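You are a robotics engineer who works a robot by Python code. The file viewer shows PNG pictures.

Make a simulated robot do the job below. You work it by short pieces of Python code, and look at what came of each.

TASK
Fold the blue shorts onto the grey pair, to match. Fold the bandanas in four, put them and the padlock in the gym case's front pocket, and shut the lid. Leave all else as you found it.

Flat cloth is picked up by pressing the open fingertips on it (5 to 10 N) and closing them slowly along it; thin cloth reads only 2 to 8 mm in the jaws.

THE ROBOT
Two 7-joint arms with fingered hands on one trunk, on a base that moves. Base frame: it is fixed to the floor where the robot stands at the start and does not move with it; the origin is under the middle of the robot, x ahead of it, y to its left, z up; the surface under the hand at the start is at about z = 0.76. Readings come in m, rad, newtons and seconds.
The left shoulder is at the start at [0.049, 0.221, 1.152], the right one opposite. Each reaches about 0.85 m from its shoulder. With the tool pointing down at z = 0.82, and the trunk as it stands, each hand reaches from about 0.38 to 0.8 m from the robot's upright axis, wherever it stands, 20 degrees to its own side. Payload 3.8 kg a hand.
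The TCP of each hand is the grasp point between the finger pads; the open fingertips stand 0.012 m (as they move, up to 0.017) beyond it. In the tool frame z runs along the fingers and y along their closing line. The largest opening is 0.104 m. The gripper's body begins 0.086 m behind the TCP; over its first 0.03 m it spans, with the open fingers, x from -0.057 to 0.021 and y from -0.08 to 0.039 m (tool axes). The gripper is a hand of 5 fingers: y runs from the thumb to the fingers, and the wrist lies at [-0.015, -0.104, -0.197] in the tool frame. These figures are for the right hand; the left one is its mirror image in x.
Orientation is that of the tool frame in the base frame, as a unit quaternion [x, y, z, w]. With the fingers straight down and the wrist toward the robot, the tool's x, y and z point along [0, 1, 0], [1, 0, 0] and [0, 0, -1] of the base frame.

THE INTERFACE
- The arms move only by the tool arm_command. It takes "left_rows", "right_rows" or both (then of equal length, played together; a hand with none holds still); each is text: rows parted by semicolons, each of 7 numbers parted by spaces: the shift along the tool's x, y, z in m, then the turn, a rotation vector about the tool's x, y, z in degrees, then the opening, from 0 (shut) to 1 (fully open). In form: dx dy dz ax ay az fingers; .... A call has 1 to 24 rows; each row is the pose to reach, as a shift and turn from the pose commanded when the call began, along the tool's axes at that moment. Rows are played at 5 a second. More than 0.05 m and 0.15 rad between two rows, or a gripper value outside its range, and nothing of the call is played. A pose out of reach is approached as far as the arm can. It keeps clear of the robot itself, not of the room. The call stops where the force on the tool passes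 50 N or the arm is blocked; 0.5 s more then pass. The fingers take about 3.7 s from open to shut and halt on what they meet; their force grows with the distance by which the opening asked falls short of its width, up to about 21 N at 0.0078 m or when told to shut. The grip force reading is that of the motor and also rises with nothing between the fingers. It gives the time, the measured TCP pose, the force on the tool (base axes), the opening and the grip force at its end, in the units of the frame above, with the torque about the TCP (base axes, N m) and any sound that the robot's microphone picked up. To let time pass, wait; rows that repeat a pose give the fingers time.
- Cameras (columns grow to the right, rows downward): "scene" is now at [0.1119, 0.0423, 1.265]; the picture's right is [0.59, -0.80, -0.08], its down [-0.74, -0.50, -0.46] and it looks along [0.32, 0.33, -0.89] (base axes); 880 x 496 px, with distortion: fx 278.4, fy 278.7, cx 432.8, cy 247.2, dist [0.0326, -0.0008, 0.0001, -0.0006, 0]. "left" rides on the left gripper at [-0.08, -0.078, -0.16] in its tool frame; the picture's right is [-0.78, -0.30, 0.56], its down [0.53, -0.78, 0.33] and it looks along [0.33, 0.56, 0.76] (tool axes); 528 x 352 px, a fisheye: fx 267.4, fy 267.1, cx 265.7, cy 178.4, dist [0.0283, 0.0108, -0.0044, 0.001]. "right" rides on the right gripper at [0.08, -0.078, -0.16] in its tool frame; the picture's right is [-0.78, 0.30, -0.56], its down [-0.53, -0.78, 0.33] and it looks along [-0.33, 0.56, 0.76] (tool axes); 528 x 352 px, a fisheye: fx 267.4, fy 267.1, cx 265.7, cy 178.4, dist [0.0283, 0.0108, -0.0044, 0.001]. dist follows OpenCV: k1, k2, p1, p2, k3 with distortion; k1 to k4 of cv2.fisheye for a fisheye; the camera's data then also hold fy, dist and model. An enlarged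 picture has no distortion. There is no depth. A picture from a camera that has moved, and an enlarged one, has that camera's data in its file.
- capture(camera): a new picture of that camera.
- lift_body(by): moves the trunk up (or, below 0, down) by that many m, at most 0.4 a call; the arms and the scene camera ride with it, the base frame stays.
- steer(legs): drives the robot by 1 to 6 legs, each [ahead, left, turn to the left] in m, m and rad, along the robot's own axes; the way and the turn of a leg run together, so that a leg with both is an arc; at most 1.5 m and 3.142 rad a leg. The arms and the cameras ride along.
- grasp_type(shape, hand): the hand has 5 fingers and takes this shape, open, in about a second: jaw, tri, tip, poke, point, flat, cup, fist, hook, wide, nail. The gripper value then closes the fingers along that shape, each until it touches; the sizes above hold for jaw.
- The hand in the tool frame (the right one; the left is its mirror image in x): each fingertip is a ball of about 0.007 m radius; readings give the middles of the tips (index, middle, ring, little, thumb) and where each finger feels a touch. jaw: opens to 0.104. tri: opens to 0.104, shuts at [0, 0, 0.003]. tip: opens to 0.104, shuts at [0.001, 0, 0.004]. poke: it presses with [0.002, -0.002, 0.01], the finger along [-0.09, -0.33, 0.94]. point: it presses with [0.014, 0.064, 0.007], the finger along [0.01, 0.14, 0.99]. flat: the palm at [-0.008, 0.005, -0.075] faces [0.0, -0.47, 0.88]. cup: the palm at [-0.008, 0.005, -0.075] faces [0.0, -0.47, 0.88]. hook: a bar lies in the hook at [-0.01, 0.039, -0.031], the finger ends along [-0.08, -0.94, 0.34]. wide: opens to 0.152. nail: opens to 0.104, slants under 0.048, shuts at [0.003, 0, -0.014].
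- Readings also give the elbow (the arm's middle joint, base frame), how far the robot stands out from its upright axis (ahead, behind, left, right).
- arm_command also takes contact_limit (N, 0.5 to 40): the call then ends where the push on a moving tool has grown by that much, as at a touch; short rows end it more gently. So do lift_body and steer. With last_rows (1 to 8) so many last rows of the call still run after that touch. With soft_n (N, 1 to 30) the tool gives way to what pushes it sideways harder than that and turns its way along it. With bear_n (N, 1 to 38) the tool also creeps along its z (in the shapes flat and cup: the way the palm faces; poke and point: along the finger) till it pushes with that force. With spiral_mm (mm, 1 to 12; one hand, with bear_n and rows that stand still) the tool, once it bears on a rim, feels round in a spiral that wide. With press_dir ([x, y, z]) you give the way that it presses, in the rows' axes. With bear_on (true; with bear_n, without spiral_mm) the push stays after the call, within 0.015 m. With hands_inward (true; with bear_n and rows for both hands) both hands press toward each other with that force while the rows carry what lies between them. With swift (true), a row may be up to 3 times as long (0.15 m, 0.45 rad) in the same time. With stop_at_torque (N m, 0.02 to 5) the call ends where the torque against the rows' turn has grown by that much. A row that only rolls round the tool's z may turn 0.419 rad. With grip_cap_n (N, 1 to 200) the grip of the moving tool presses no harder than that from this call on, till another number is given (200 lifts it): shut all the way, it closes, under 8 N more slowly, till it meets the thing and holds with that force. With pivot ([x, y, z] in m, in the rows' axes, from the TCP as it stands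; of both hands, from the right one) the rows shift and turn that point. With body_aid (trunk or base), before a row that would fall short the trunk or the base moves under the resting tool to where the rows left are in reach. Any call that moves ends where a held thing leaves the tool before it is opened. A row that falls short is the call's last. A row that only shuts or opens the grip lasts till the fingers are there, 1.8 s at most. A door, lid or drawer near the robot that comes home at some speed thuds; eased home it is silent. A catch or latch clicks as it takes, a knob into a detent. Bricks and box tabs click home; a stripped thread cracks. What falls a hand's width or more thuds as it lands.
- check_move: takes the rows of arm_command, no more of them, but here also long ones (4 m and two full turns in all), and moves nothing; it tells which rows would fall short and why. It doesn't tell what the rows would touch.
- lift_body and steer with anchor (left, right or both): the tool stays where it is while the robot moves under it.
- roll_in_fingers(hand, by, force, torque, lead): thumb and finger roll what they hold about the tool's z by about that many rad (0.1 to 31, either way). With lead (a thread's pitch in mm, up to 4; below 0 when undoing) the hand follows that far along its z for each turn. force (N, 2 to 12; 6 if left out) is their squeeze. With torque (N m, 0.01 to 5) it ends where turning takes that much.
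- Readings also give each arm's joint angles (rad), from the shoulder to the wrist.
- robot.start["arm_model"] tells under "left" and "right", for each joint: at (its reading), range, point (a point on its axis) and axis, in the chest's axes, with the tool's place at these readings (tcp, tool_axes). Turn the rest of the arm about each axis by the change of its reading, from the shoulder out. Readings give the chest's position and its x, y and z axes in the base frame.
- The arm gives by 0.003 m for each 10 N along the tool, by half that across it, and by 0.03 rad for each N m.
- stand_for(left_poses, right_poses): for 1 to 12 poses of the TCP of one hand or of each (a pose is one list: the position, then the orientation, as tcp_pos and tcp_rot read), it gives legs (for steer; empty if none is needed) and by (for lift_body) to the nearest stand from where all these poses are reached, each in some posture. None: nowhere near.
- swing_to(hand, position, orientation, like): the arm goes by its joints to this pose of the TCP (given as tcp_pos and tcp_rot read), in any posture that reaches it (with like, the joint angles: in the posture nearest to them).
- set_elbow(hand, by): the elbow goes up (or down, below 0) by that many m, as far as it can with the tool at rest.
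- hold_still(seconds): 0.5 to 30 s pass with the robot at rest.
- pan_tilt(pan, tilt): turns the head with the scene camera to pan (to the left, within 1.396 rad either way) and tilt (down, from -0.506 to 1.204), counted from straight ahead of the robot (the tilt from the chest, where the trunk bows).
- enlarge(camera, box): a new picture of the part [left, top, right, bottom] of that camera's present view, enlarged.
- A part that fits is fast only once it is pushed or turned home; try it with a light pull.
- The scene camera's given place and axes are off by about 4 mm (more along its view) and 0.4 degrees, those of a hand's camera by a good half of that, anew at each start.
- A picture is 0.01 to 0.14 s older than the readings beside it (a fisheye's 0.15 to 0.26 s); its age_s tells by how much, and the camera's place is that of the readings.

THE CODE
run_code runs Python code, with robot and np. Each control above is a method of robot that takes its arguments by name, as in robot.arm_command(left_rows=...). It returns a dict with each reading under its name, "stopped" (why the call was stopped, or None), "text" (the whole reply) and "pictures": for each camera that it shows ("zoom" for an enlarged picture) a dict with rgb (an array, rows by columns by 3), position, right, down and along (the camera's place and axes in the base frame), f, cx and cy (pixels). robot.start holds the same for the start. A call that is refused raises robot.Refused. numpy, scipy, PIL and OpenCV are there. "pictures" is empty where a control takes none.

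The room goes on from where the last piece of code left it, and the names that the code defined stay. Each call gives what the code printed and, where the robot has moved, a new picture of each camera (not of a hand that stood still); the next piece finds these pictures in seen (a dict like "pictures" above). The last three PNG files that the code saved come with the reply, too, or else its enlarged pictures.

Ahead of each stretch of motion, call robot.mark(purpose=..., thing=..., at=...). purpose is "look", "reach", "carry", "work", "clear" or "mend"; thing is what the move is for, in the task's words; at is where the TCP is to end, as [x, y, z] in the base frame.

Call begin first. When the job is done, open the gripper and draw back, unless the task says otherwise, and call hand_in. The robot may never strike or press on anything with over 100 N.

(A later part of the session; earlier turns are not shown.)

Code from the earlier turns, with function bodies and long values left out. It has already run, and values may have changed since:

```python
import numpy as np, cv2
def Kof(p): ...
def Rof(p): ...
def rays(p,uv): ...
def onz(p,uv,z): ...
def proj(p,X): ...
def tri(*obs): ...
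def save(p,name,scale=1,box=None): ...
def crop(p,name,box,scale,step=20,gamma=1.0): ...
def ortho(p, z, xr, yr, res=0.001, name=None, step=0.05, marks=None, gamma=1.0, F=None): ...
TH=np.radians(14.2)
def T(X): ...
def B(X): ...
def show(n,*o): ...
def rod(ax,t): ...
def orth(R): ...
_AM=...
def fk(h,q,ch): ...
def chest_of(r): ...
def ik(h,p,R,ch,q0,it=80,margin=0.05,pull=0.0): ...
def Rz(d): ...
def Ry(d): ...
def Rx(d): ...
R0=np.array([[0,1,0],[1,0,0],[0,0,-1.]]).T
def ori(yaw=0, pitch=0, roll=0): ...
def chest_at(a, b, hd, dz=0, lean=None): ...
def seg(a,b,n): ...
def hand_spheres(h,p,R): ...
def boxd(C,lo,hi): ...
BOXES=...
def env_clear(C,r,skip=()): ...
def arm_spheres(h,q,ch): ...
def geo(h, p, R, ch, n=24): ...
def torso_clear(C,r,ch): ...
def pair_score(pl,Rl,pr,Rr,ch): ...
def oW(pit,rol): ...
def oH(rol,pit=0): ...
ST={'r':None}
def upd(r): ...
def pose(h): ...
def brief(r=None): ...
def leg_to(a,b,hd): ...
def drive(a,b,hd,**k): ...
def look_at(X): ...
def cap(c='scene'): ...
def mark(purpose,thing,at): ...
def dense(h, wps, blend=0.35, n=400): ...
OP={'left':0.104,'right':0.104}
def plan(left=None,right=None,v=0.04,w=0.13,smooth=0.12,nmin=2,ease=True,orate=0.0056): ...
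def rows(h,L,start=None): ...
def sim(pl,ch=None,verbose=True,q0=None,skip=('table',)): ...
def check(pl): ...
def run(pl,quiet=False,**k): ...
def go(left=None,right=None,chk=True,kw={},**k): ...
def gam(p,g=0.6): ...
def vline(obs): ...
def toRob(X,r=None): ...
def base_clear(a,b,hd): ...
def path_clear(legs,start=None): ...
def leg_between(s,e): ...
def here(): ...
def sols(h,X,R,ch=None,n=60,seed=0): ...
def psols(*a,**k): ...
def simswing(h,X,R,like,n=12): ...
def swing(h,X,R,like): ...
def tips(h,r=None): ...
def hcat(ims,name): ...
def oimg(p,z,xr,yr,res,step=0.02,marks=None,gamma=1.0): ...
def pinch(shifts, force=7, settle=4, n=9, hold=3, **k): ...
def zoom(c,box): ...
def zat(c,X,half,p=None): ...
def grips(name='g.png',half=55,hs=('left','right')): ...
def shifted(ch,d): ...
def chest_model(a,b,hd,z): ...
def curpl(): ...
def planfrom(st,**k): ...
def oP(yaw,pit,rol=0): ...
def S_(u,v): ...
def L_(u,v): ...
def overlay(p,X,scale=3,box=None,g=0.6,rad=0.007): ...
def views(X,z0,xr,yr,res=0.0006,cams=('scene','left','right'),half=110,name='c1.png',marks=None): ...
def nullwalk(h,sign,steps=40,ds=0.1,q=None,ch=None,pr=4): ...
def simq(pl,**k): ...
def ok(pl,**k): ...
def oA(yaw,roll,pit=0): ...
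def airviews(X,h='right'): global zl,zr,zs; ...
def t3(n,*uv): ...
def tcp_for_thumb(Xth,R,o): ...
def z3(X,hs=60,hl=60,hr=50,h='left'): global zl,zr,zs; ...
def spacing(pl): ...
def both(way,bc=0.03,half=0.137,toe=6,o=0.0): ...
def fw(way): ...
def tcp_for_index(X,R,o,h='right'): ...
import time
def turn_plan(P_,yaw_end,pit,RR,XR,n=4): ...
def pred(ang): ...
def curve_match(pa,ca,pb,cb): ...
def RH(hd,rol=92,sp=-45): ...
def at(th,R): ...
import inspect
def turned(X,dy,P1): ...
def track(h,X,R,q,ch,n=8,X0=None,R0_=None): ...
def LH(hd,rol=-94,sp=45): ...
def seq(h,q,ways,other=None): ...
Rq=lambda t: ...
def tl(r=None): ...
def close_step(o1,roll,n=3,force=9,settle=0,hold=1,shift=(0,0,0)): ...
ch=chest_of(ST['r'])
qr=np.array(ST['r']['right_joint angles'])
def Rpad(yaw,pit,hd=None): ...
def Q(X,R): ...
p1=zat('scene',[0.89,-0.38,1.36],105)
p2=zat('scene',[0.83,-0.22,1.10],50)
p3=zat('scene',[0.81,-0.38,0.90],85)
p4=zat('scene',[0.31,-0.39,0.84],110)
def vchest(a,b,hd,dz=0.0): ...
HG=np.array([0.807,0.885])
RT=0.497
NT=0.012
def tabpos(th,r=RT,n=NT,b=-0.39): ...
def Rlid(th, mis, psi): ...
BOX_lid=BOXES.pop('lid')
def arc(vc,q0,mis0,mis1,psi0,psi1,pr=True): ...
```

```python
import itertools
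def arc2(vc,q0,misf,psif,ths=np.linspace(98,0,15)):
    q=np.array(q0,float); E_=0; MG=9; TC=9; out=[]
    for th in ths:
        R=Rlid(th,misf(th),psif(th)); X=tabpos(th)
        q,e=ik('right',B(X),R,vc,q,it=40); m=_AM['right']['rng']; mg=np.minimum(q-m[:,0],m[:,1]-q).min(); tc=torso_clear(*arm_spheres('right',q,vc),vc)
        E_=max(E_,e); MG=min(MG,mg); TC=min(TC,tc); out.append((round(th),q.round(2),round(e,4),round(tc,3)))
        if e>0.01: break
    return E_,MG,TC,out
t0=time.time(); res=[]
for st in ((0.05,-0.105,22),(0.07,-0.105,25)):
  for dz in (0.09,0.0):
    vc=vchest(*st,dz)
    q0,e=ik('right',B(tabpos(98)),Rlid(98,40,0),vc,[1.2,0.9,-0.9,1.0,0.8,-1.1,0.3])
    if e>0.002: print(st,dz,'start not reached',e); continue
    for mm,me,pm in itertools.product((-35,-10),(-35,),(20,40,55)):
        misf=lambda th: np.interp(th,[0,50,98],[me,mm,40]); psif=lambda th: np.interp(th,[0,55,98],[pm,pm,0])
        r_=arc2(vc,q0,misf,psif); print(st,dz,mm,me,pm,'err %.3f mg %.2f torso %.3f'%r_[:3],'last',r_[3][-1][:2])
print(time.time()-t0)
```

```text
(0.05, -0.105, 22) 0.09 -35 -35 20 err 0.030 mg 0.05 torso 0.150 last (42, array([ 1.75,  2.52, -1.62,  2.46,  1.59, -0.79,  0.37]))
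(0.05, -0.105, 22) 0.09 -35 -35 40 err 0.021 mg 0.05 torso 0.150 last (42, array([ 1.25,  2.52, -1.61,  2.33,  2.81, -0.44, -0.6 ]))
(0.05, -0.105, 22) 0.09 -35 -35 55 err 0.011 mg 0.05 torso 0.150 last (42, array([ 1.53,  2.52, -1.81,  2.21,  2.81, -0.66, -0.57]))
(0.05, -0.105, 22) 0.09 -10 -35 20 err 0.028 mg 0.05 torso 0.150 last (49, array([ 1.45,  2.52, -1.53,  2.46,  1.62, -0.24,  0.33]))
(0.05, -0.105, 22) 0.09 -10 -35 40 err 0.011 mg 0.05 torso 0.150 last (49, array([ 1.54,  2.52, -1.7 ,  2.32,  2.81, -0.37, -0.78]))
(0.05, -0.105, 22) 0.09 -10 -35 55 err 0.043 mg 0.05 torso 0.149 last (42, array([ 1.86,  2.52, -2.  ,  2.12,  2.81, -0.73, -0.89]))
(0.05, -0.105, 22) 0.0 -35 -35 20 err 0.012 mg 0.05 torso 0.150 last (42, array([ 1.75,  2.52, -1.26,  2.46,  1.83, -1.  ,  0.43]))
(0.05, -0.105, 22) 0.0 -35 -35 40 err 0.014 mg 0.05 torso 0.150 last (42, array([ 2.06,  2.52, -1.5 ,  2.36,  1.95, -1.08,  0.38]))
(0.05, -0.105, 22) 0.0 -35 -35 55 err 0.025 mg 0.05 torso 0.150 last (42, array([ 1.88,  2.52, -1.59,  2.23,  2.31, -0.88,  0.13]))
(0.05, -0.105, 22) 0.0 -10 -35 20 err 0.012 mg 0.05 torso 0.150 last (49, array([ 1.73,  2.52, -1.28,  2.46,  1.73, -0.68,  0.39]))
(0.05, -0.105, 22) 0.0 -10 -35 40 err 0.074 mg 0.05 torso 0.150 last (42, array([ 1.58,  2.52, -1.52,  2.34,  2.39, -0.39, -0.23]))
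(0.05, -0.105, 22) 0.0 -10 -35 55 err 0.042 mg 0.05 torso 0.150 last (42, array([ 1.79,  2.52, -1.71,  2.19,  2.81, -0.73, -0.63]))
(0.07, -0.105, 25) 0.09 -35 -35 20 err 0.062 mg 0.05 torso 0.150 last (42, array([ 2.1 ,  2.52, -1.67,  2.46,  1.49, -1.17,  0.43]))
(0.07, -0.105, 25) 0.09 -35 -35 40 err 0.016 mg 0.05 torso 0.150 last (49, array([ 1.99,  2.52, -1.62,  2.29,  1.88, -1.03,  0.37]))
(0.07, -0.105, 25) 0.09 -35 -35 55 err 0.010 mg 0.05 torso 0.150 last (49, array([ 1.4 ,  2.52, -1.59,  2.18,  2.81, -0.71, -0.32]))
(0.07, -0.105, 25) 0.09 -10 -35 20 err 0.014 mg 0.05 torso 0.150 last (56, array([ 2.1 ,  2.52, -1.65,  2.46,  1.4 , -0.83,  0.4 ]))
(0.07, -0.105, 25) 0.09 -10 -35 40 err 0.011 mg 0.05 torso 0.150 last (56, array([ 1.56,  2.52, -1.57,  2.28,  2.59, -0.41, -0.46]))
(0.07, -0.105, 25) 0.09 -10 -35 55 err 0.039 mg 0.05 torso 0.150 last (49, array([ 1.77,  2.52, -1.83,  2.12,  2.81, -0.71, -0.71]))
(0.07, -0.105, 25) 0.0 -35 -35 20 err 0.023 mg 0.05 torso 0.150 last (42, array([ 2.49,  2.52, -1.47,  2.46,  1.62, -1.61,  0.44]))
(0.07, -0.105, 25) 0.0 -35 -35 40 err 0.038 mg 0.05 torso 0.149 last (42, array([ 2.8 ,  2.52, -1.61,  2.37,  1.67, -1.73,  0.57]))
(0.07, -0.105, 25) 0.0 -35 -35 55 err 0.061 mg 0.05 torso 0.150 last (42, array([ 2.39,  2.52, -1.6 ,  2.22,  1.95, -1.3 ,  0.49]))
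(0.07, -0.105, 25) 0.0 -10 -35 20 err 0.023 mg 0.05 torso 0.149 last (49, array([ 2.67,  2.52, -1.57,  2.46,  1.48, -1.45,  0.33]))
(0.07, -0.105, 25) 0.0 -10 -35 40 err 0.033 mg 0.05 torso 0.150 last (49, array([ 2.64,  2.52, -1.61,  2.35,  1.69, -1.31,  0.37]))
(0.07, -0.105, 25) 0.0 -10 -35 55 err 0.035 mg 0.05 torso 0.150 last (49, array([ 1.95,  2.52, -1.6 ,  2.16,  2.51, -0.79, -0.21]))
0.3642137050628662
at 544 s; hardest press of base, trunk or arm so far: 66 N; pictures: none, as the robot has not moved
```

```python
for i,(z0,z1) in enumerate(zip(np.arange(0.89,1.39,0.05),np.arange(0.94,1.44,0.05))):
    a0=0.807+(z0-0.885)*0.142; BOXES['lid%d'%i]=type(BOX_lid)([np.array([a0,-0.548,z0]),np.array([a0+0.025,-0.215,min(z1,1.39)])]) if not isinstance(BOX_lid,np.ndarray) else np.array([[a0,-0.548,z0],[a0+0.025,-0.215,min(z1,1.39)]])
S1=(0.092,-0.158,24.0); leg=leg_between(here(),S1); print(leg,path_clear([leg]))
h0=here(); dh=S1[2]-h0[2]
def before(X): return Rz(-dh)@(np.array(X)-[S1[0],S1[1],0])+[h0[0],h0[1],0]
def after(X): return Rz(dh)@(np.array(X)-[h0[0],h0[1],0])+[S1[0],S1[1],0]
RG=Rpad(110,27,22); XS=np.array([0.69,-0.225,1.205])
print(before(XS).round(3),'left after',after(T(pose('left')[0])).round(3),after(T(ST['r']['left_elbow'])).round(3))
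pl=plan(right=[([0.45,-0.37,1.08],Rz(-dh)@Rpad(110,14,22),0.05),(before(XS),Rz(-dh)@RG,0.06)],v=0.03,w=0.1); print(ok(pl))
vc=vchest(*S1); q=sim(pl,verbose=False)['right']
ch_=ch; ch=vc; seq('right',q,[(XS,RG),([0.775,-0.18,1.15],RG),([0.795,-0.172,1.103],RG),([0.76,-0.19,1.17],RG),([0.56,-0.36,1.14],Rpad(100,10)),([0.42,-0.50,0.95],oP(90,0,-20)),([0.42,-0.525,0.79],oP(90,0,-28))]); ch=ch_
```

```text
[0.0375, -0.1057, 0.4257] ([array([0.029, 0.034, 0.038, 0.042, 0.047, 0.051, 0.055, 0.06 , 0.064, 0.068, 0.029])], (np.float64(0.092), np.float64(-0.158), np.float64(24.0)))
[ 0.551 -0.371  1.205] left after [0.36  0.308 0.896] [-0.091  0.315  1.206]
12 rows {'right env': (0.13, 'caseF', 0.0), 'right err': (-0.0, 0.0), 'right torso': (0.194, 11.0), 'arms': (0.326, 0.0)} {'right': array([ 1.34,  1.24, -0.99,  1.62,  1.95, -1.26, -1.3 ])}
check: every row is in reach
True
    [ 0.69  -0.225  1.205] [ 1.34  1.24 -0.99  1.62  1.95 -1.26 -1.3 ] 0.0 elb [ 0.41 -0.55  1.28] env 0.123 shelf torso 0.194 
    [ 0.775 -0.18   1.15 ] [ 1.36  0.92 -1.05  1.18  1.86 -1.25 -1.49] 0.0 elb [ 0.46 -0.47  1.26] env 0.051 lid5 torso 0.166 
    [ 0.795 -0.172  1.103] [ 1.31  0.84 -1.06  1.04  1.86 -1.2  -1.6 ] 0.0 elb [ 0.47 -0.45  1.24] env 0.019 shelf torso 0.158 
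    [ 0.76 -0.19  1.17] [ 1.37  0.98 -1.04  1.27  1.87 -1.27 -1.44] 0.0 elb [ 0.46 -0.48  1.26] env 0.063 lid5 torso 0.172 
    [ 0.56 -0.36  1.14] [ 1.18  1.85 -1.09  2.    2.25 -1.21 -1.29] 0.0 elb [ 0.27 -0.63  1.32] env 0.152 shelf torso 0.206 
    [ 0.42 -0.5   0.95] [ 0.91  2.18 -1.57  2.25  1.89 -0.77 -1.31] 0.0 elb [ 0.2  -0.63  1.38] env 0.085 caseR torso 0.187 
    [ 0.42  -0.525  0.79 ] [ 0.74  1.73 -1.78  1.92  1.46 -0.45 -0.99] 0.0 elb [ 0.3  -0.62  1.3 ] env -0.007 caseR torso 0.209
at 544 s; hardest press of base, trunk or arm so far: 66 N; pictures: scene
```

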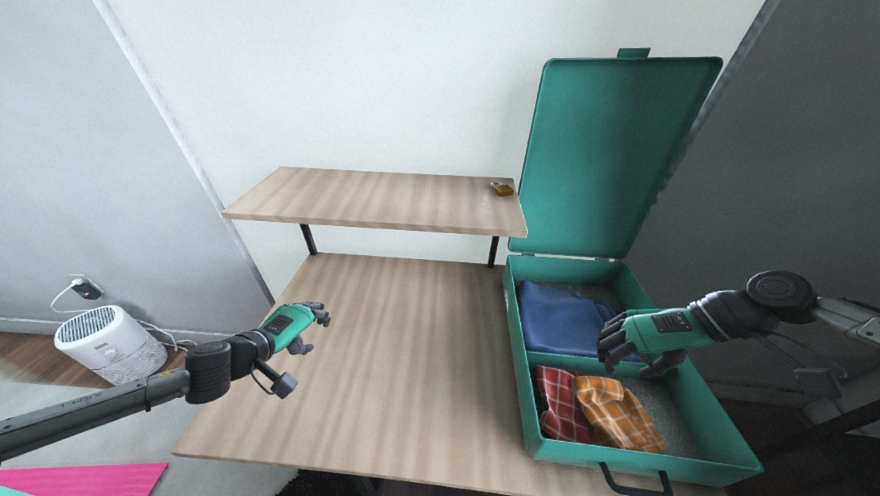

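```python
pr=cap('right'); crop(pr,'c1.png',(0,0,264,220),4,step=20,gamma=0.55); print(T(pr['position']))
for z in (0.3,0.45,0.6,0.75,0.9):
    print(z,[tuple(proj(pr,B([a,-0.063-0.08,z])).round(0)) for a in (0.034,0.134,0.20,0.265)])
```

```text
[ 0.3317 -0.4385  1.1207]
0.3 [(np.float64(61.0), np.float64(140.0)), (np.float64(87.0), np.float64(155.0)), (np.float64(105.0), np.float64(165.0)), (np.float64(122.0), np.float64(175.0))]
0.45 [(np.float64(56.0), np.float64(115.0)), (np.float64(86.0), np.float64(132.0)), (np.float64(107.0), np.float64(144.0)), (np.float64(128.0), np.float64(156.0))]
0.6 [(np.float64(52.0), np.float64(79.0)), (np.float64(87.0), np.float64(100.0)), (np.float64(111.0), np.float64(114.0)), (np.float64(137.0), np.float64(129.0))]
0.75 [(np.float64(48.0), np.float64(27.0)), (np.float64(90.0), np.float64(51.0)), (np.float64(121.0), np.float64(68.0)), (np.float64(152.0), np.float64(87.0))]
0.9 [(np.float64(51.0), np.float64(-49.0)), (np.float64(102.0), np.float64(-24.0)), (np.float64(141.0), np.float64(-4.0)), (np.float64(181.0), np.float64(20.0))]
at 544 s; hardest press of base, trunk or arm so far: 66 N; pictures: c1.png
```

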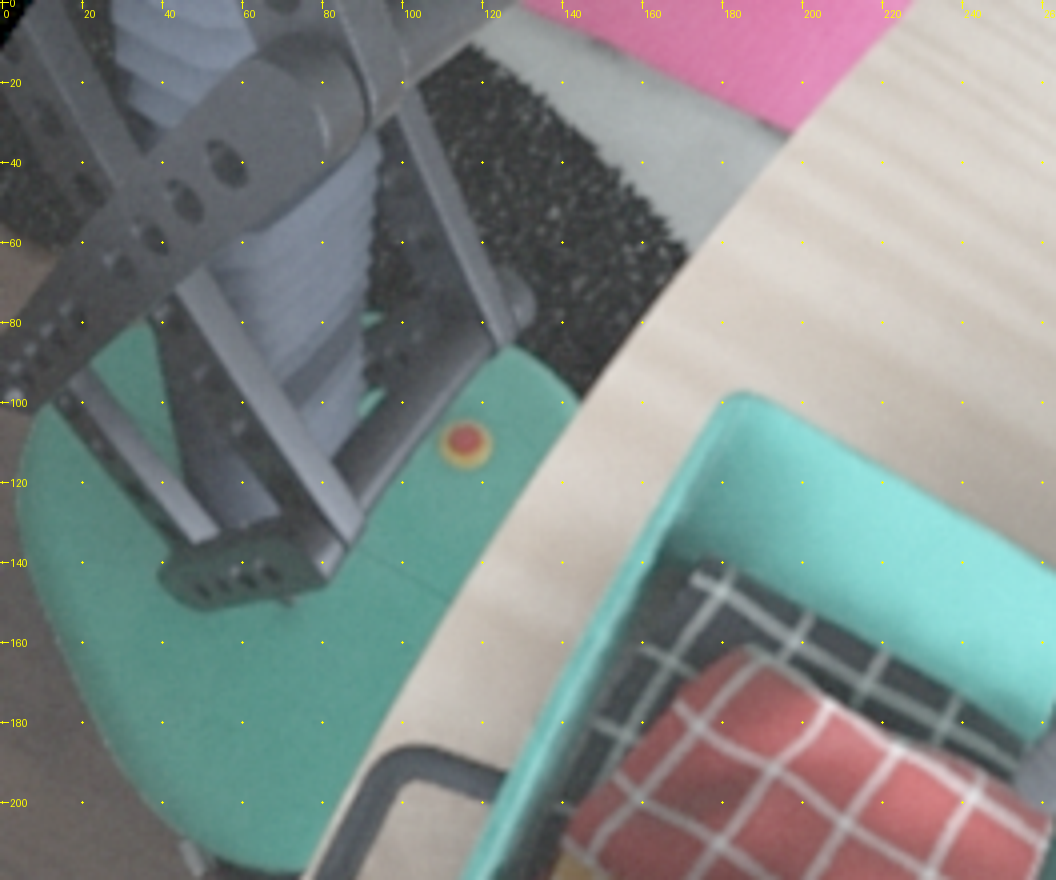

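```python
mark('reach','padlock',XS)
run(pl,quiet=True)
upd(robot.steer(legs=[[float(v) for v in leg]])); brief()
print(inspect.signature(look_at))
```

```text
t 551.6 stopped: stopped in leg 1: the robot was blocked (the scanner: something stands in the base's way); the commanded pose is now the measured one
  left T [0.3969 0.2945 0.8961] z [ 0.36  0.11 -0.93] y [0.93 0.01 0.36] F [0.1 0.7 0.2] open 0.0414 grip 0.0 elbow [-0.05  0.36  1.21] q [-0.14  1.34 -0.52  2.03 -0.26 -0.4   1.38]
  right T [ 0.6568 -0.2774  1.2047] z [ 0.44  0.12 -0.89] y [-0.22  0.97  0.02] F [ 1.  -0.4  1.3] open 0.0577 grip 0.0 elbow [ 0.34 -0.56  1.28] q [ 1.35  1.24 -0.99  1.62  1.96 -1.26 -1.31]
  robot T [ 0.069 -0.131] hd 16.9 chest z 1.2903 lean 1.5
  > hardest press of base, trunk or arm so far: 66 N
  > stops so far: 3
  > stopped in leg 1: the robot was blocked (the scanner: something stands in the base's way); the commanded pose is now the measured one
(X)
at 552 s; hardest press of base, trunk or arm so far: 66 N; pictures: scene, right, left
```

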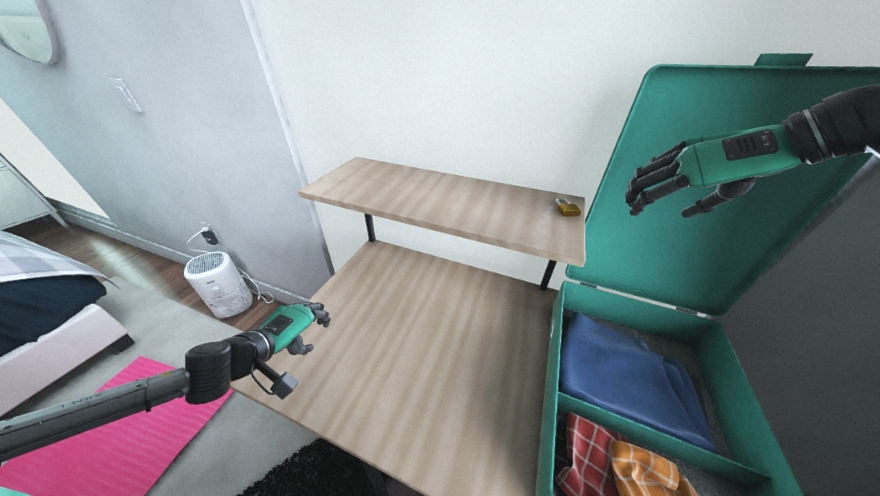

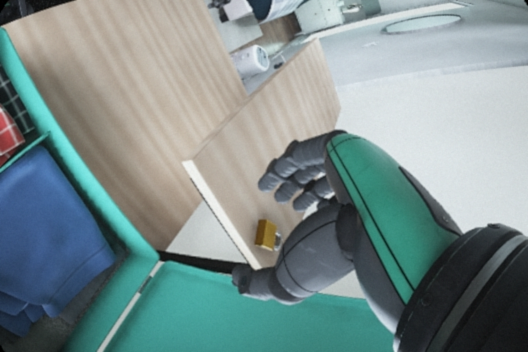

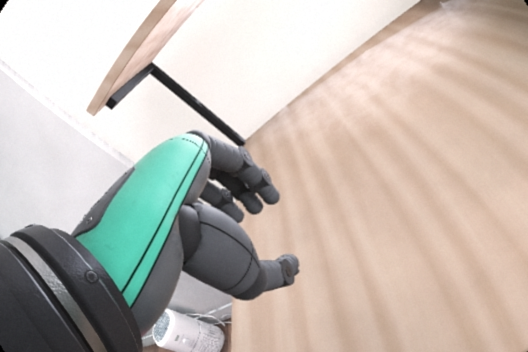

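```python
zr=zat('right',[0.80,-0.165,1.10],28); zs=zat('scene',[0.80,-0.16,1.10],26)
crop(zr,'c1.png',(0,0,528,528),1.6,step=50,gamma=0.8); crop(zs,'c2.png',(150,0,750,497),1.4,step=50,gamma=0.8)
hcat([oimg(p,z,(0.74,0.88),(-0.23,-0.10),0.0003,step=0.02,gamma=0.7) for p,z in ((zs,1.106),(zr,1.106),(zr,1.092))],'c3.png')
ch=chest_of(ST['r']); qr=np.array(ST['r']['right_joint angles'])
for yaw,pit in ((110,30),(110,35),(110,40),(103,30),(103,35)):
    print(yaw,pit); seq('right',qr.copy(),[([0.795,-0.172,1.103],Rpad(yaw,pit,22))])
```

```text
110 30
    [ 0.795 -0.172  1.103] [ 1.4   0.57 -1.08  0.7   1.87 -1.25 -1.82] 0.0001 elb [ 0.44 -0.39  1.25] env 0.019 shelf torso 0.130 
110 35
    [ 0.795 -0.172  1.103] [ 1.34  0.65 -1.06  0.85  1.88 -1.15 -1.82] 0.0 elb [ 0.43 -0.42  1.24] env 0.019 shelf torso 0.139 
110 40
    [ 0.795 -0.172  1.103] [ 1.28  0.72 -1.04  0.97  1.89 -1.05 -1.85] 0.0 elb [ 0.42 -0.43  1.23] env 0.018 shelf torso 0.145 
103 30
    [ 0.795 -0.172  1.103] [ 1.36  0.63 -1.07  0.81  1.88 -1.15 -1.69] 0.0 elb [ 0.43 -0.41  1.24] env 0.020 shelf torso 0.137 
103 35
    [ 0.795 -0.172  1.103] [ 1.3   0.7  -1.05  0.94  1.89 -1.05 -1.71] 0.0 elb [ 0.42 -0.43  1.23] env 0.019 shelf torso 0.144
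at 552 s; hardest press of base, trunk or arm so far: 66 N; pictures: c1.png, c2.png, c3.png
```

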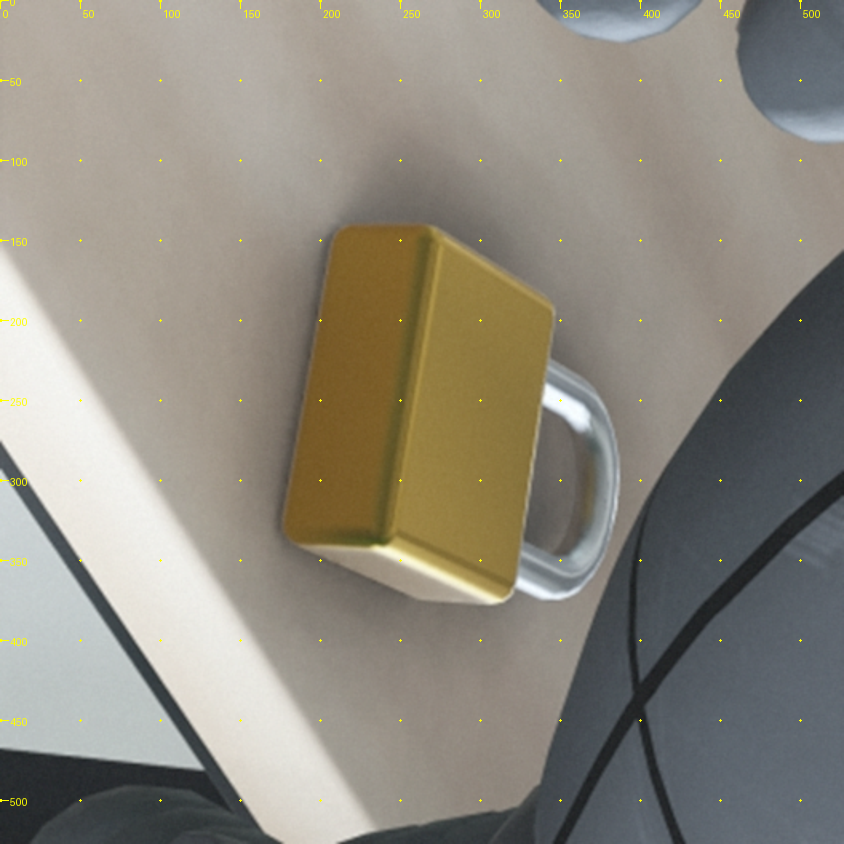

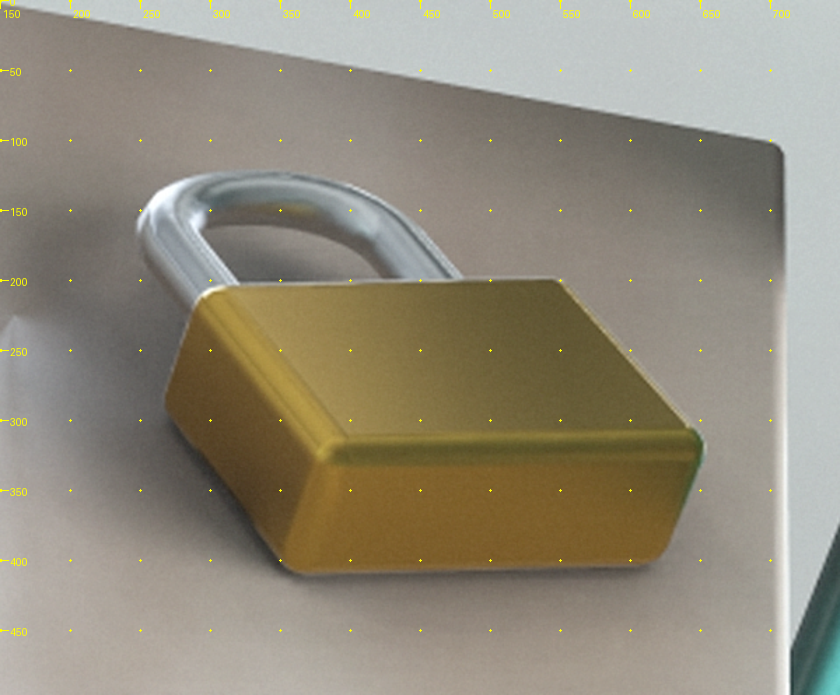

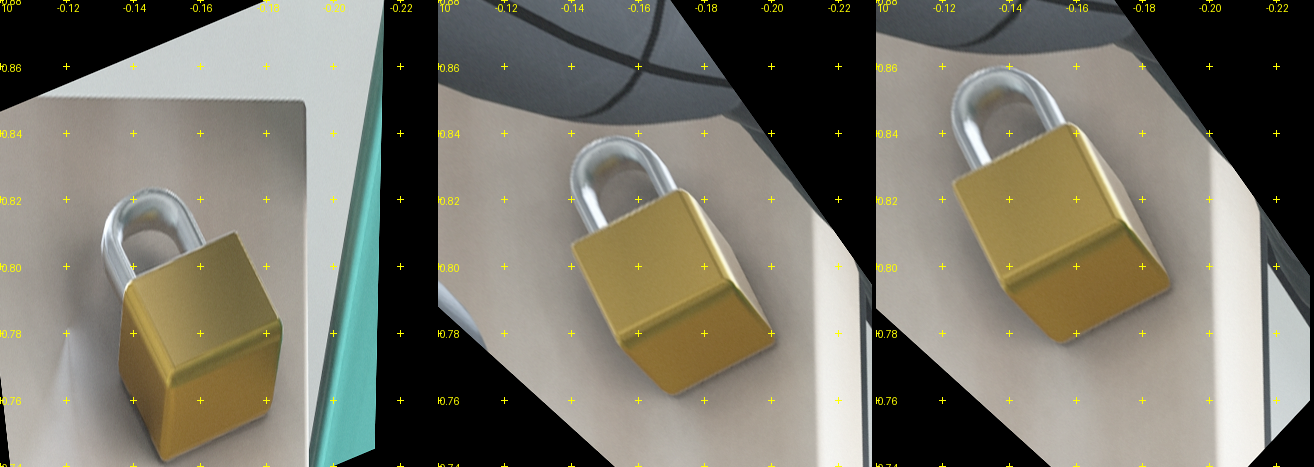

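```python
def Rpad2(yaw,pit,hd,rol): return Rz(np.degrees(TH))@Rz(hd)@Rx(rol)@Ry(-pit)@Rz(yaw-hd)@R0
RG=Rpad2(113,33,23,3)
tp=np.array([[0.006,0.027,0.004],[-0.011,0.027,0.004],[0,-0.027,0.003]])
print(T(tp@RG.T).round(4))
Cp=np.array([0.801,-0.164,1.102]); XG=Cp-T(RG@[0.003,0,0.0035]); print(XG)
XS=XG+[-0.014,-0.006,0.042]
pl=plan(right=[(XS+[-0.04,-0.02,0.035],RG,0.06),(XS,RG,0.06)],v=0.025,w=0.1)
if ok(pl):
    mark('reach','padlock',XS); run(pl)
    zr1=zr; zr=zat('right',[0.80,-0.165,1.10],75); zs=zat('scene',[0.80,-0.16,1.11],40)
    crop(zr,'c1.png',(0,0,528,528),1.6,step=50,gamma=0.8); crop(zs,'c2.png',(100,0,800,497),1.4,step=50,gamma=0.8)
    hcat([oimg(p,z,(0.74,0.88),(-0.23,-0.10),0.0003,step=0.02,gamma=0.7) for p,z in ((zs,1.106),(zr,1.106))],'c3.png')
    print(proj(zs,B(tips('right'))).round(0).tolist(),proj(zr,B(tips('right'))).round(0).tolist())
```

```text
[[-0.0133  0.024  -0.0052]
 [ 0.      0.0291  0.004 ]
 [ 0.012  -0.0241 -0.0039]]
[ 0.8017 -0.164   1.1066]
10 rows {'right env': (0.044, 'lid6', 9.0), 'right err': (-0.0001, 9.0), 'right torso': (0.136, 9.0), 'arms': (0.326, 0.0)} {'right': array([ 1.43,  0.62, -1.04,  0.78,  1.9 , -1.28, -1.81])}
check: every row is in reach
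t 554.0 stopped: None
  left T [0.3969 0.2945 0.8961] z [ 0.36  0.11 -0.93] y [0.93 0.01 0.36] F [0.2 0.7 0.1] open 0.0414 grip 0.1 elbow [-0.05  0.36  1.21] q [-0.14  1.34 -0.52  2.03 -0.26 -0.4   1.38]
  right T [ 0.7872 -0.1697  1.1486] z [ 0.48  0.25 -0.84] y [-0.39  0.92  0.05] F [ 1.3 -0.3  1.1] open 0.0577 grip 0.1 elbow [ 0.43 -0.4   1.26] q [ 1.42  0.61 -1.    0.78  1.86 -1.3  -1.81]
  robot T [ 0.069 -0.131] hd 16.9 chest z 1.2903 lean 1.5
  > right joints allow a turn about the tool's z of: [0.873, -0.349]
  > hardest press of base, trunk or arm so far: 66 N
  > stops so far: 3
[[362.0, 151.0], [347.0, 76.0], [350.0, -9.0], [352.0, -106.0], [732.0, 136.0]] [[450.0, 88.0], [498.0, 119.0], [553.0, 151.0], [623.0, 153.0], [372.0, 377.0]]
at 554 s; hardest press of base, trunk or arm so far: 66 N; pictures: scene, right, c1.png, c2.png, c3.png
```

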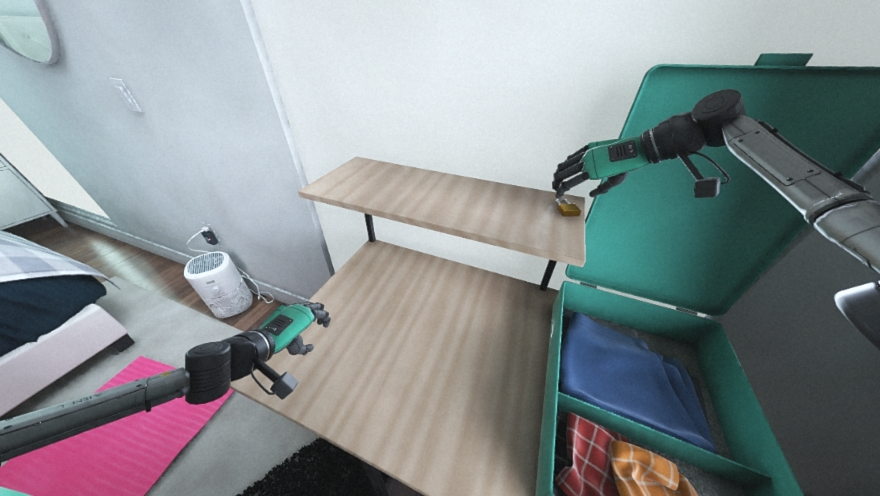

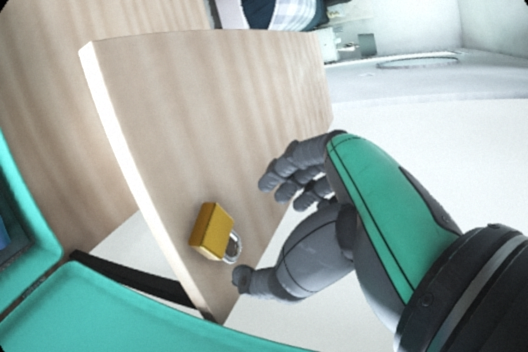

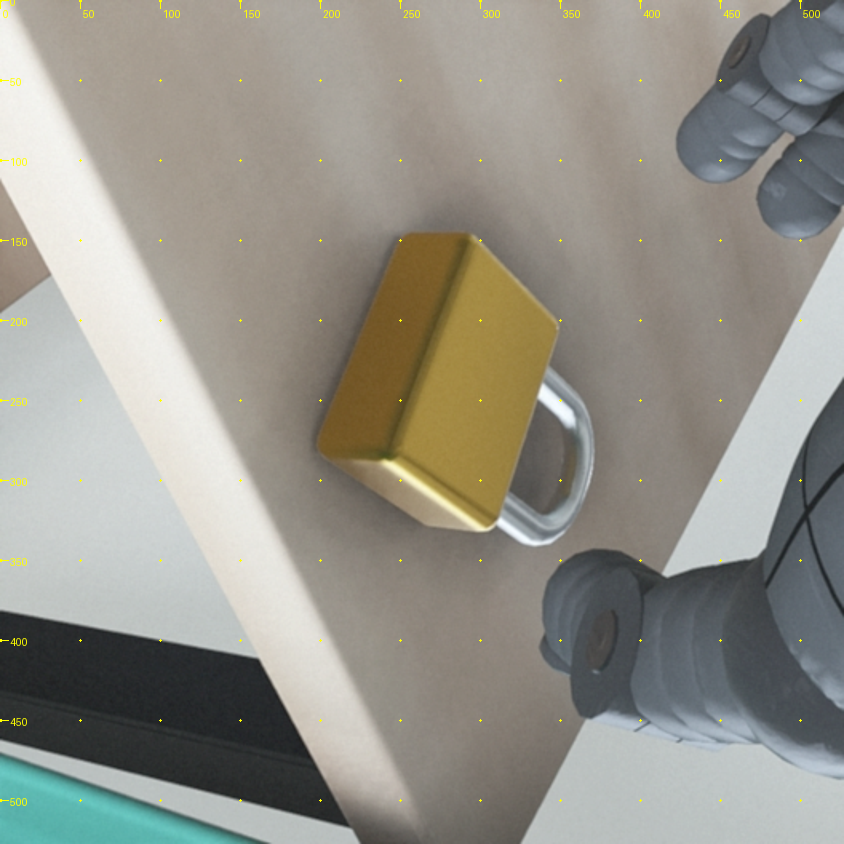

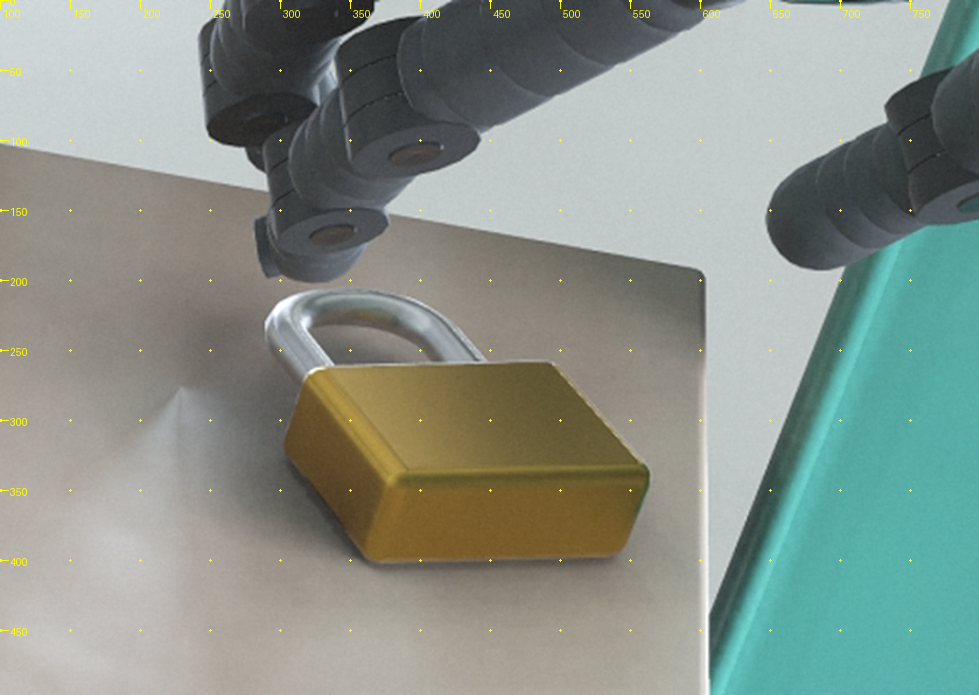

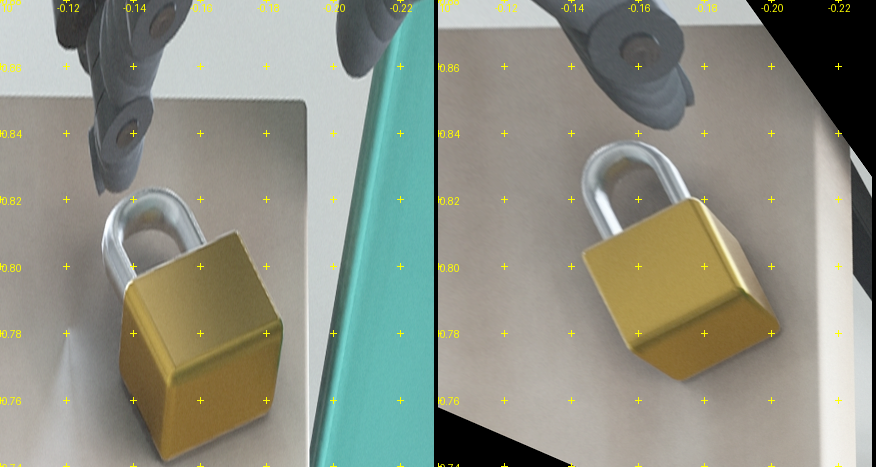

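```python
C_=[]
for u,v in (((272,143),(294,147)),((243,338),(243,286)),((318,370),(305,328)),((347,192),(349,202))):
    X,e=tri((zr1,u),(zr,v)); C_.append(T(X)); print(T(X).round(4),e)
print(np.mean(C_,0))
for u,v in (((208,143),(252,146)),((176,336),(197,282))):
    X,e=tri((zr1,u),(zr,v)); print('bottom',T(X).round(4),e)
```

```text
[ 0.7753 -0.1567  1.1069] [0.0013, 0.0013]
[ 0.789  -0.1939  1.1109] [0.0014, 0.0014]
[ 0.8159 -0.1795  1.11  ] [0.0015, 0.0015]
[ 0.8027 -0.1437  1.108 ] [0.0011, 0.0011]
[ 0.7957 -0.1684  1.109 ]
bottom [ 0.7754 -0.1566  1.0924] [0.0008, 0.0008]
bottom [ 0.7904 -0.1931  1.0954] [0.001, 0.001]
at 554 s; hardest press of base, trunk or arm so far: 66 N; pictures: none, as the robot has not moved
```

```python
Cp=np.array([0.798,-0.1675,1.1025]); XG=Cp-T(RG@[0.003,0,0.0035]); print(XG)
pl=plan(right=[(XG+[-0.002,-0.001,0.016],RG,0.058),(XG,RG,0.056)],v=0.009,w=0.1)
if ok(pl):
    mark('reach','padlock',XG); run(pl,contact_limit=5); tl(); print(tips('right'))
    grips('g.png',70,hs=('right',)); zs=zat('scene',[0.80,-0.16,1.11],40); crop(zs,'c2.png',(100,0,800,497),1.4,step=50,gamma=0.8)
```

```text
[ 0.7987 -0.1675  1.1071]
7 rows {'right env': (0.023, 'shelf', 6.0), 'right err': (-0.0002, 4.0), 'right torso': (0.128, 5.0), 'arms': (0.326, 0.0)} {'right': array([ 1.38,  0.55, -1.  ,  0.65,  1.87, -1.27, -1.92])}
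check: every row is in reach
t 556.4 stopped: None
  left T [0.397  0.2945 0.8961] z [ 0.36  0.11 -0.93] y [0.93 0.01 0.36] F [-0.1  0.8  0.5] open 0.0414 grip 0.1 elbow [-0.05  0.36  1.21] q [-0.14  1.34 -0.51  2.03 -0.26 -0.4   1.38]
  right T [ 0.7992 -0.1679  1.1067] z [ 0.49  0.25 -0.84] y [-0.38  0.92  0.05] F [ 1.2 -0.3  1.1] open 0.0566 grip 0.1 elbow [ 0.44 -0.39  1.25] q [ 1.4   0.56 -1.05  0.65  1.92 -1.25 -1.92]
  robot T [ 0.069 -0.131] hd 16.9 chest z 1.2899 lean 1.5
  > right joints allow a turn about the tool's z of: [0.873, -0.175]
  > hardest press of base, trunk or arm so far: 66 N
  > stops so far: 3
   F [ 1.2 -0.3  1.1] M [-0.104  0.16   0.09 ] []
[[ 0.7834 -0.1372  1.102 ]
 [ 0.796  -0.13    1.1112]
 [ 0.8083 -0.1258  1.1232]
 [ 0.8117 -0.1243  1.141 ]
 [ 0.8147 -0.2013  1.1036]]
at 556 s; hardest press of base, trunk or arm so far: 66 N; pictures: scene, right, g.png, c2.png
```

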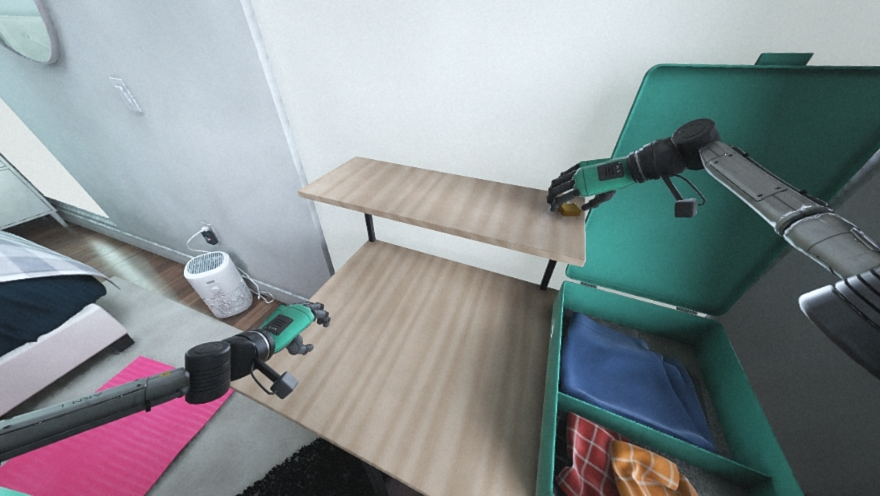

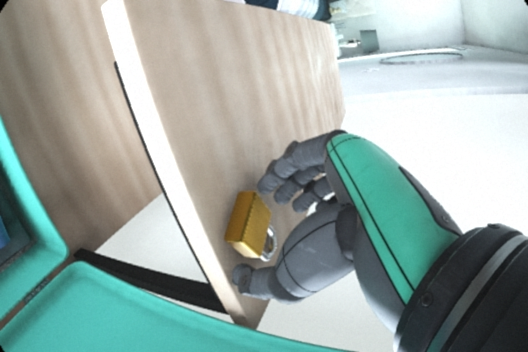

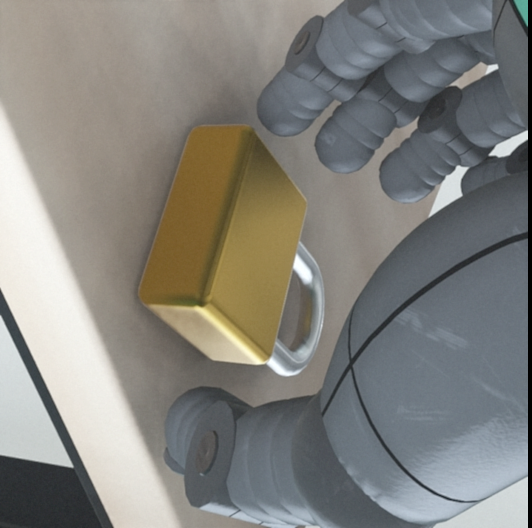

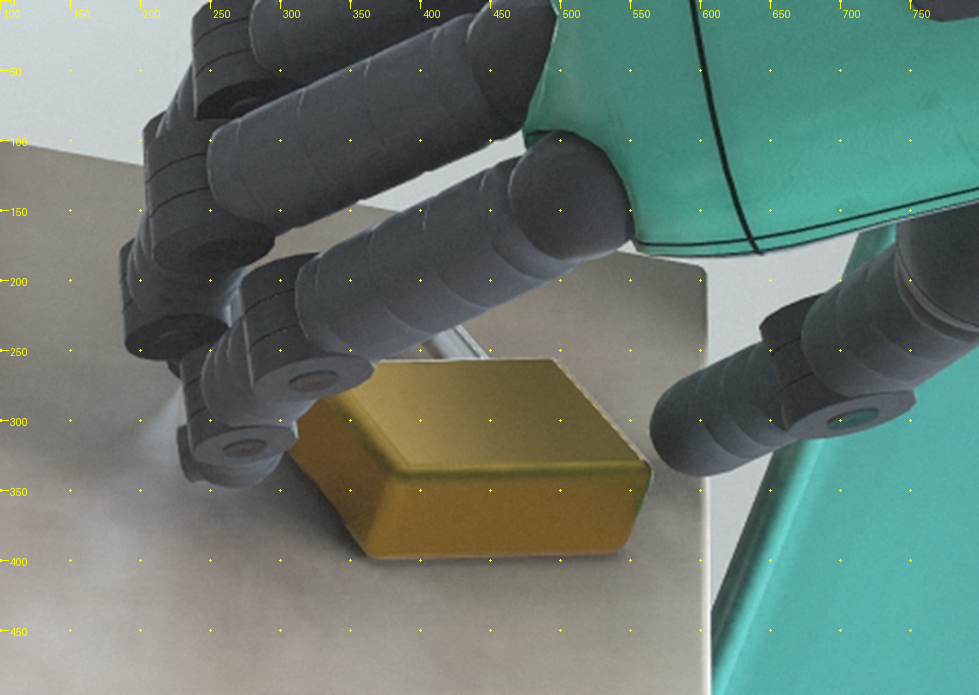

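```python
p,R=pose('right'); s=B([-0.001,0,-0.0015])
pl={'right':[(p+s,R,o_) for o_ in (0.05,0.044,0.039,0.034,0.029,0.024,0.02,0.02)]}
mark('reach','padlock',T(p+s)); run(pl); tl(); print(tips('right'))
grips('g.png',70,hs=('right',)); zs=zat('scene',[0.80,-0.16,1.11],40); crop(zs,'c2.png',(100,0,800,497),1.4,step=50,gamma=0.8)
```

```text
t 558.4 stopped: None
  left T [0.3968 0.2946 0.8961] z [ 0.36  0.11 -0.93] y [0.93 0.01 0.36] F [0.1 0.8 0.2] open 0.0414 grip 0.1 elbow [-0.05  0.36  1.21] q [-0.14  1.34 -0.51  2.03 -0.26 -0.4   1.38]
  right T [ 0.7978 -0.1672  1.1064] z [ 0.49  0.25 -0.84] y [-0.38  0.92  0.05] F [ 1.6 -0.2  2.7] open 0.0359 grip 21.0 elbow [ 0.44 -0.39  1.25] q [ 1.39  0.56 -1.05  0.67  1.92 -1.24 -1.91]
  robot T [ 0.069 -0.131] hd 16.9 chest z 1.2899 lean 1.5
  > right_touch: [[0.0065, 0.0229, 0.004], [-0.0099, 0.0242, 0.0062], -, -, [0.0016, -0.017, 0.0022]]
  > right joints allow a turn about the tool's z of: [0.873, -0.175]
  > hardest press of base, trunk or arm so far: 66 N
  > stops so far: 3
   F [ 1.6 -0.2  2.7] M [-0.043  0.197  0.1  ] ['right_touch: [[0.0065, 0.0229, 0.004], [-0.0099, 0.0242, 0.0062], -, -, [0.0016, -0.017, 0.0022]]']
[[ 0.7848 -0.1434  1.1008]
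 [ 0.7979 -0.1369  1.1118]
 [ 0.8118 -0.1391  1.1224]
 [ 0.8168 -0.1362  1.1408]
 [ 0.8057 -0.1881  1.1034]]
at 558 s; hardest press of base, trunk or arm so far: 66 N; pictures: scene, right, g.png, c2.png
```

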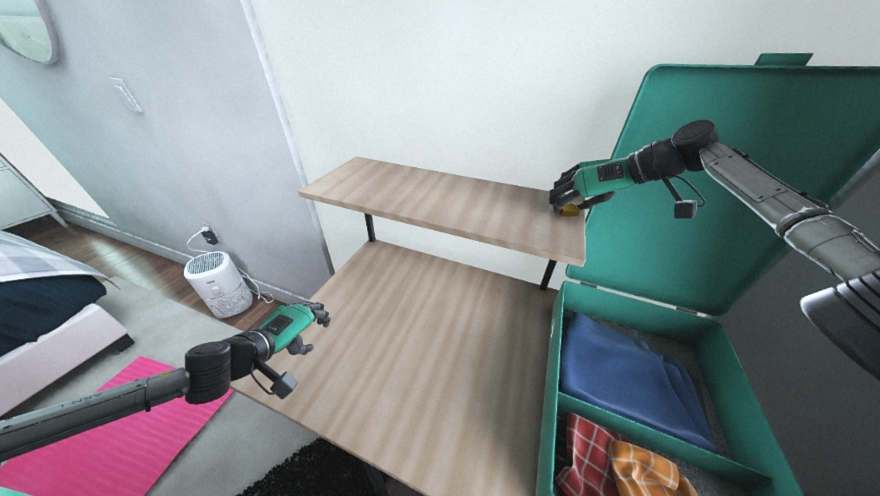

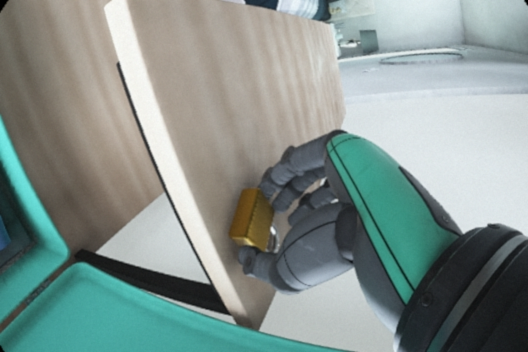

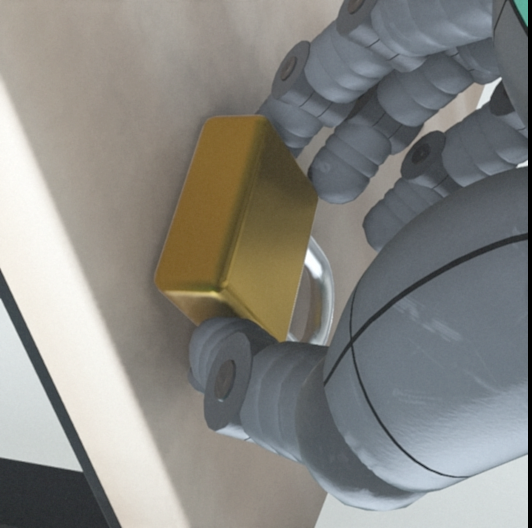

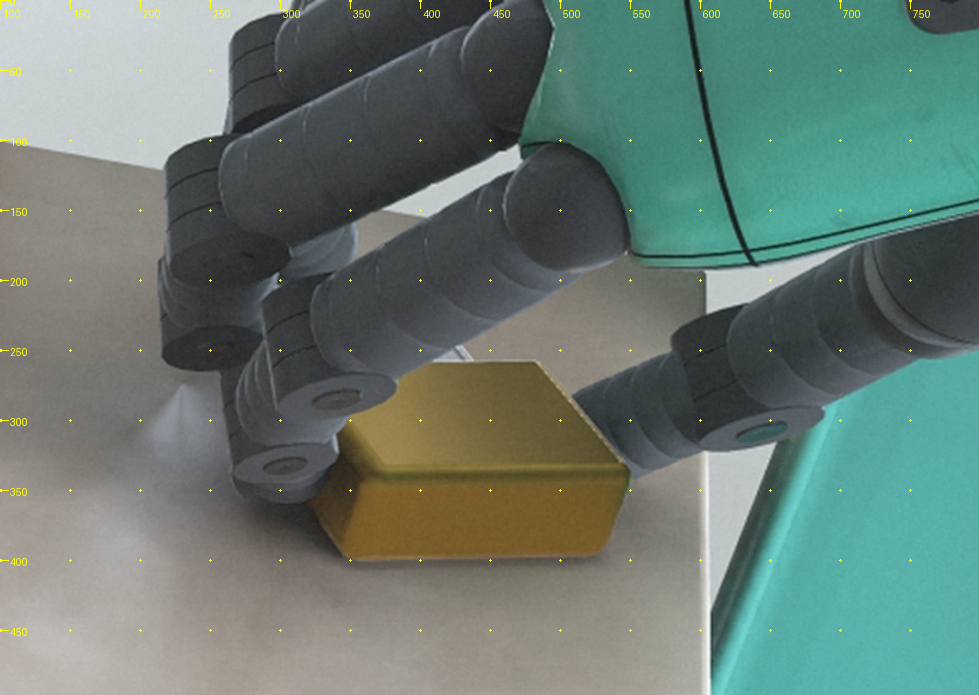

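```python
OP['right']=0.02
RD=oP(3,-5,-17); XD=np.array([0.428,-0.505,0.79])
Rg=pose('right')[1]; pg=T(pose('right')[0])
# padlock corner points in the tool frame
hd_=np.radians(25); u_=np.array([np.cos(hd_),np.sin(hd_),0]); v_=np.array([-np.sin(hd_),np.cos(hd_),0]); c_=np.array([0.7955,-0.1655,1.1005])
PL=[c_+su*0.016*u_+sv*0.019*v_+[0,0,sz*0.0075] for su in (-1,1) for sv in (-1,1) for sz in (-1,1)]+[c_+0.042*u_+[0,0,-0.003]]
PLt=np.array([Rg.T@B(x-pg) for x in PL])
print((XD+T(PLt@RD.T)).round(3))
Rw=[(pg+[-0.008,-0.003,0.035],Rg,0.02),([0.68,-0.24,1.18],Rpad2(95,22,10,0),0.02),([0.52,-0.42,1.07],oP(40,2,-10),0.02),([0.43,-0.495,0.91],RD,0.02)]
pl=plan(right=Rw,v=0.03,w=0.13); print(ok(pl))
q=sim(pl,verbose=False)['right']; seq('right',q,[(XD+[0,0,0.05],RD),(XD,RD)])
print('camera',(XD+T(RD@[0.08,-0.078,-0.16])).round(3),'wrist',(XD+T(RD@[-0.015,-0.104,-0.197])).round(3))
print('body',np.array([XD+T(RD@[x,y,z]) for x in (-0.057,0.021) for y in (-0.08,0.039) for z in (-0.086,-0.116)]).round(3))
```

```text
[[ 0.409 -0.486  0.784]
 [ 0.411 -0.49   0.799]
 [ 0.446 -0.483  0.779]
 [ 0.449 -0.487  0.793]
 [ 0.41  -0.517  0.775]
 [ 0.413 -0.521  0.79 ]
 [ 0.448 -0.514  0.77 ]
 [ 0.45  -0.518  0.784]
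 [ 0.431 -0.541  0.77 ]]
24 rows {'right env': (0.026, 'shelf', 0.0), 'right err': (-0.0001, 2.0), 'right torso': (0.13, 0.0), 'arms': (0.326, 0.0)} {'right': array([ 1.1 ,  1.95, -1.87,  2.38,  0.3 , -0.87,  1.22])}
  POSTURE WARNING right [ 1.1   1.95 -1.87  2.38  0.3  -0.87  1.22]
False
    [ 0.428 -0.505  0.84 ] [ 1.08  1.77 -2.04  2.19  0.08 -0.82  1.46] 0.0001 elb [ 0.2  -0.63  1.29] env -0.007 caseR torso 0.199 
    [ 0.428 -0.505  0.79 ] [ 1.05  1.6  -2.13  2.04 -0.04 -0.81  1.66] 0.0 elb [ 0.24 -0.61  1.27] env -0.007 caseR torso 0.200 
camera [ 0.36  -0.384  0.927] wrist [ 0.342 -0.465  0.992]
body [[ 0.359 -0.536  0.896]
 [ 0.361 -0.528  0.925]
 [ 0.477 -0.534  0.884]
 [ 0.48  -0.525  0.913]
 [ 0.355 -0.462  0.874]
 [ 0.357 -0.453  0.902]
 [ 0.473 -0.459  0.862]
 [ 0.476 -0.45   0.891]]
at 558 s; hardest press of base, trunk or arm so far: 66 N; pictures: none, as the robot has not moved
```

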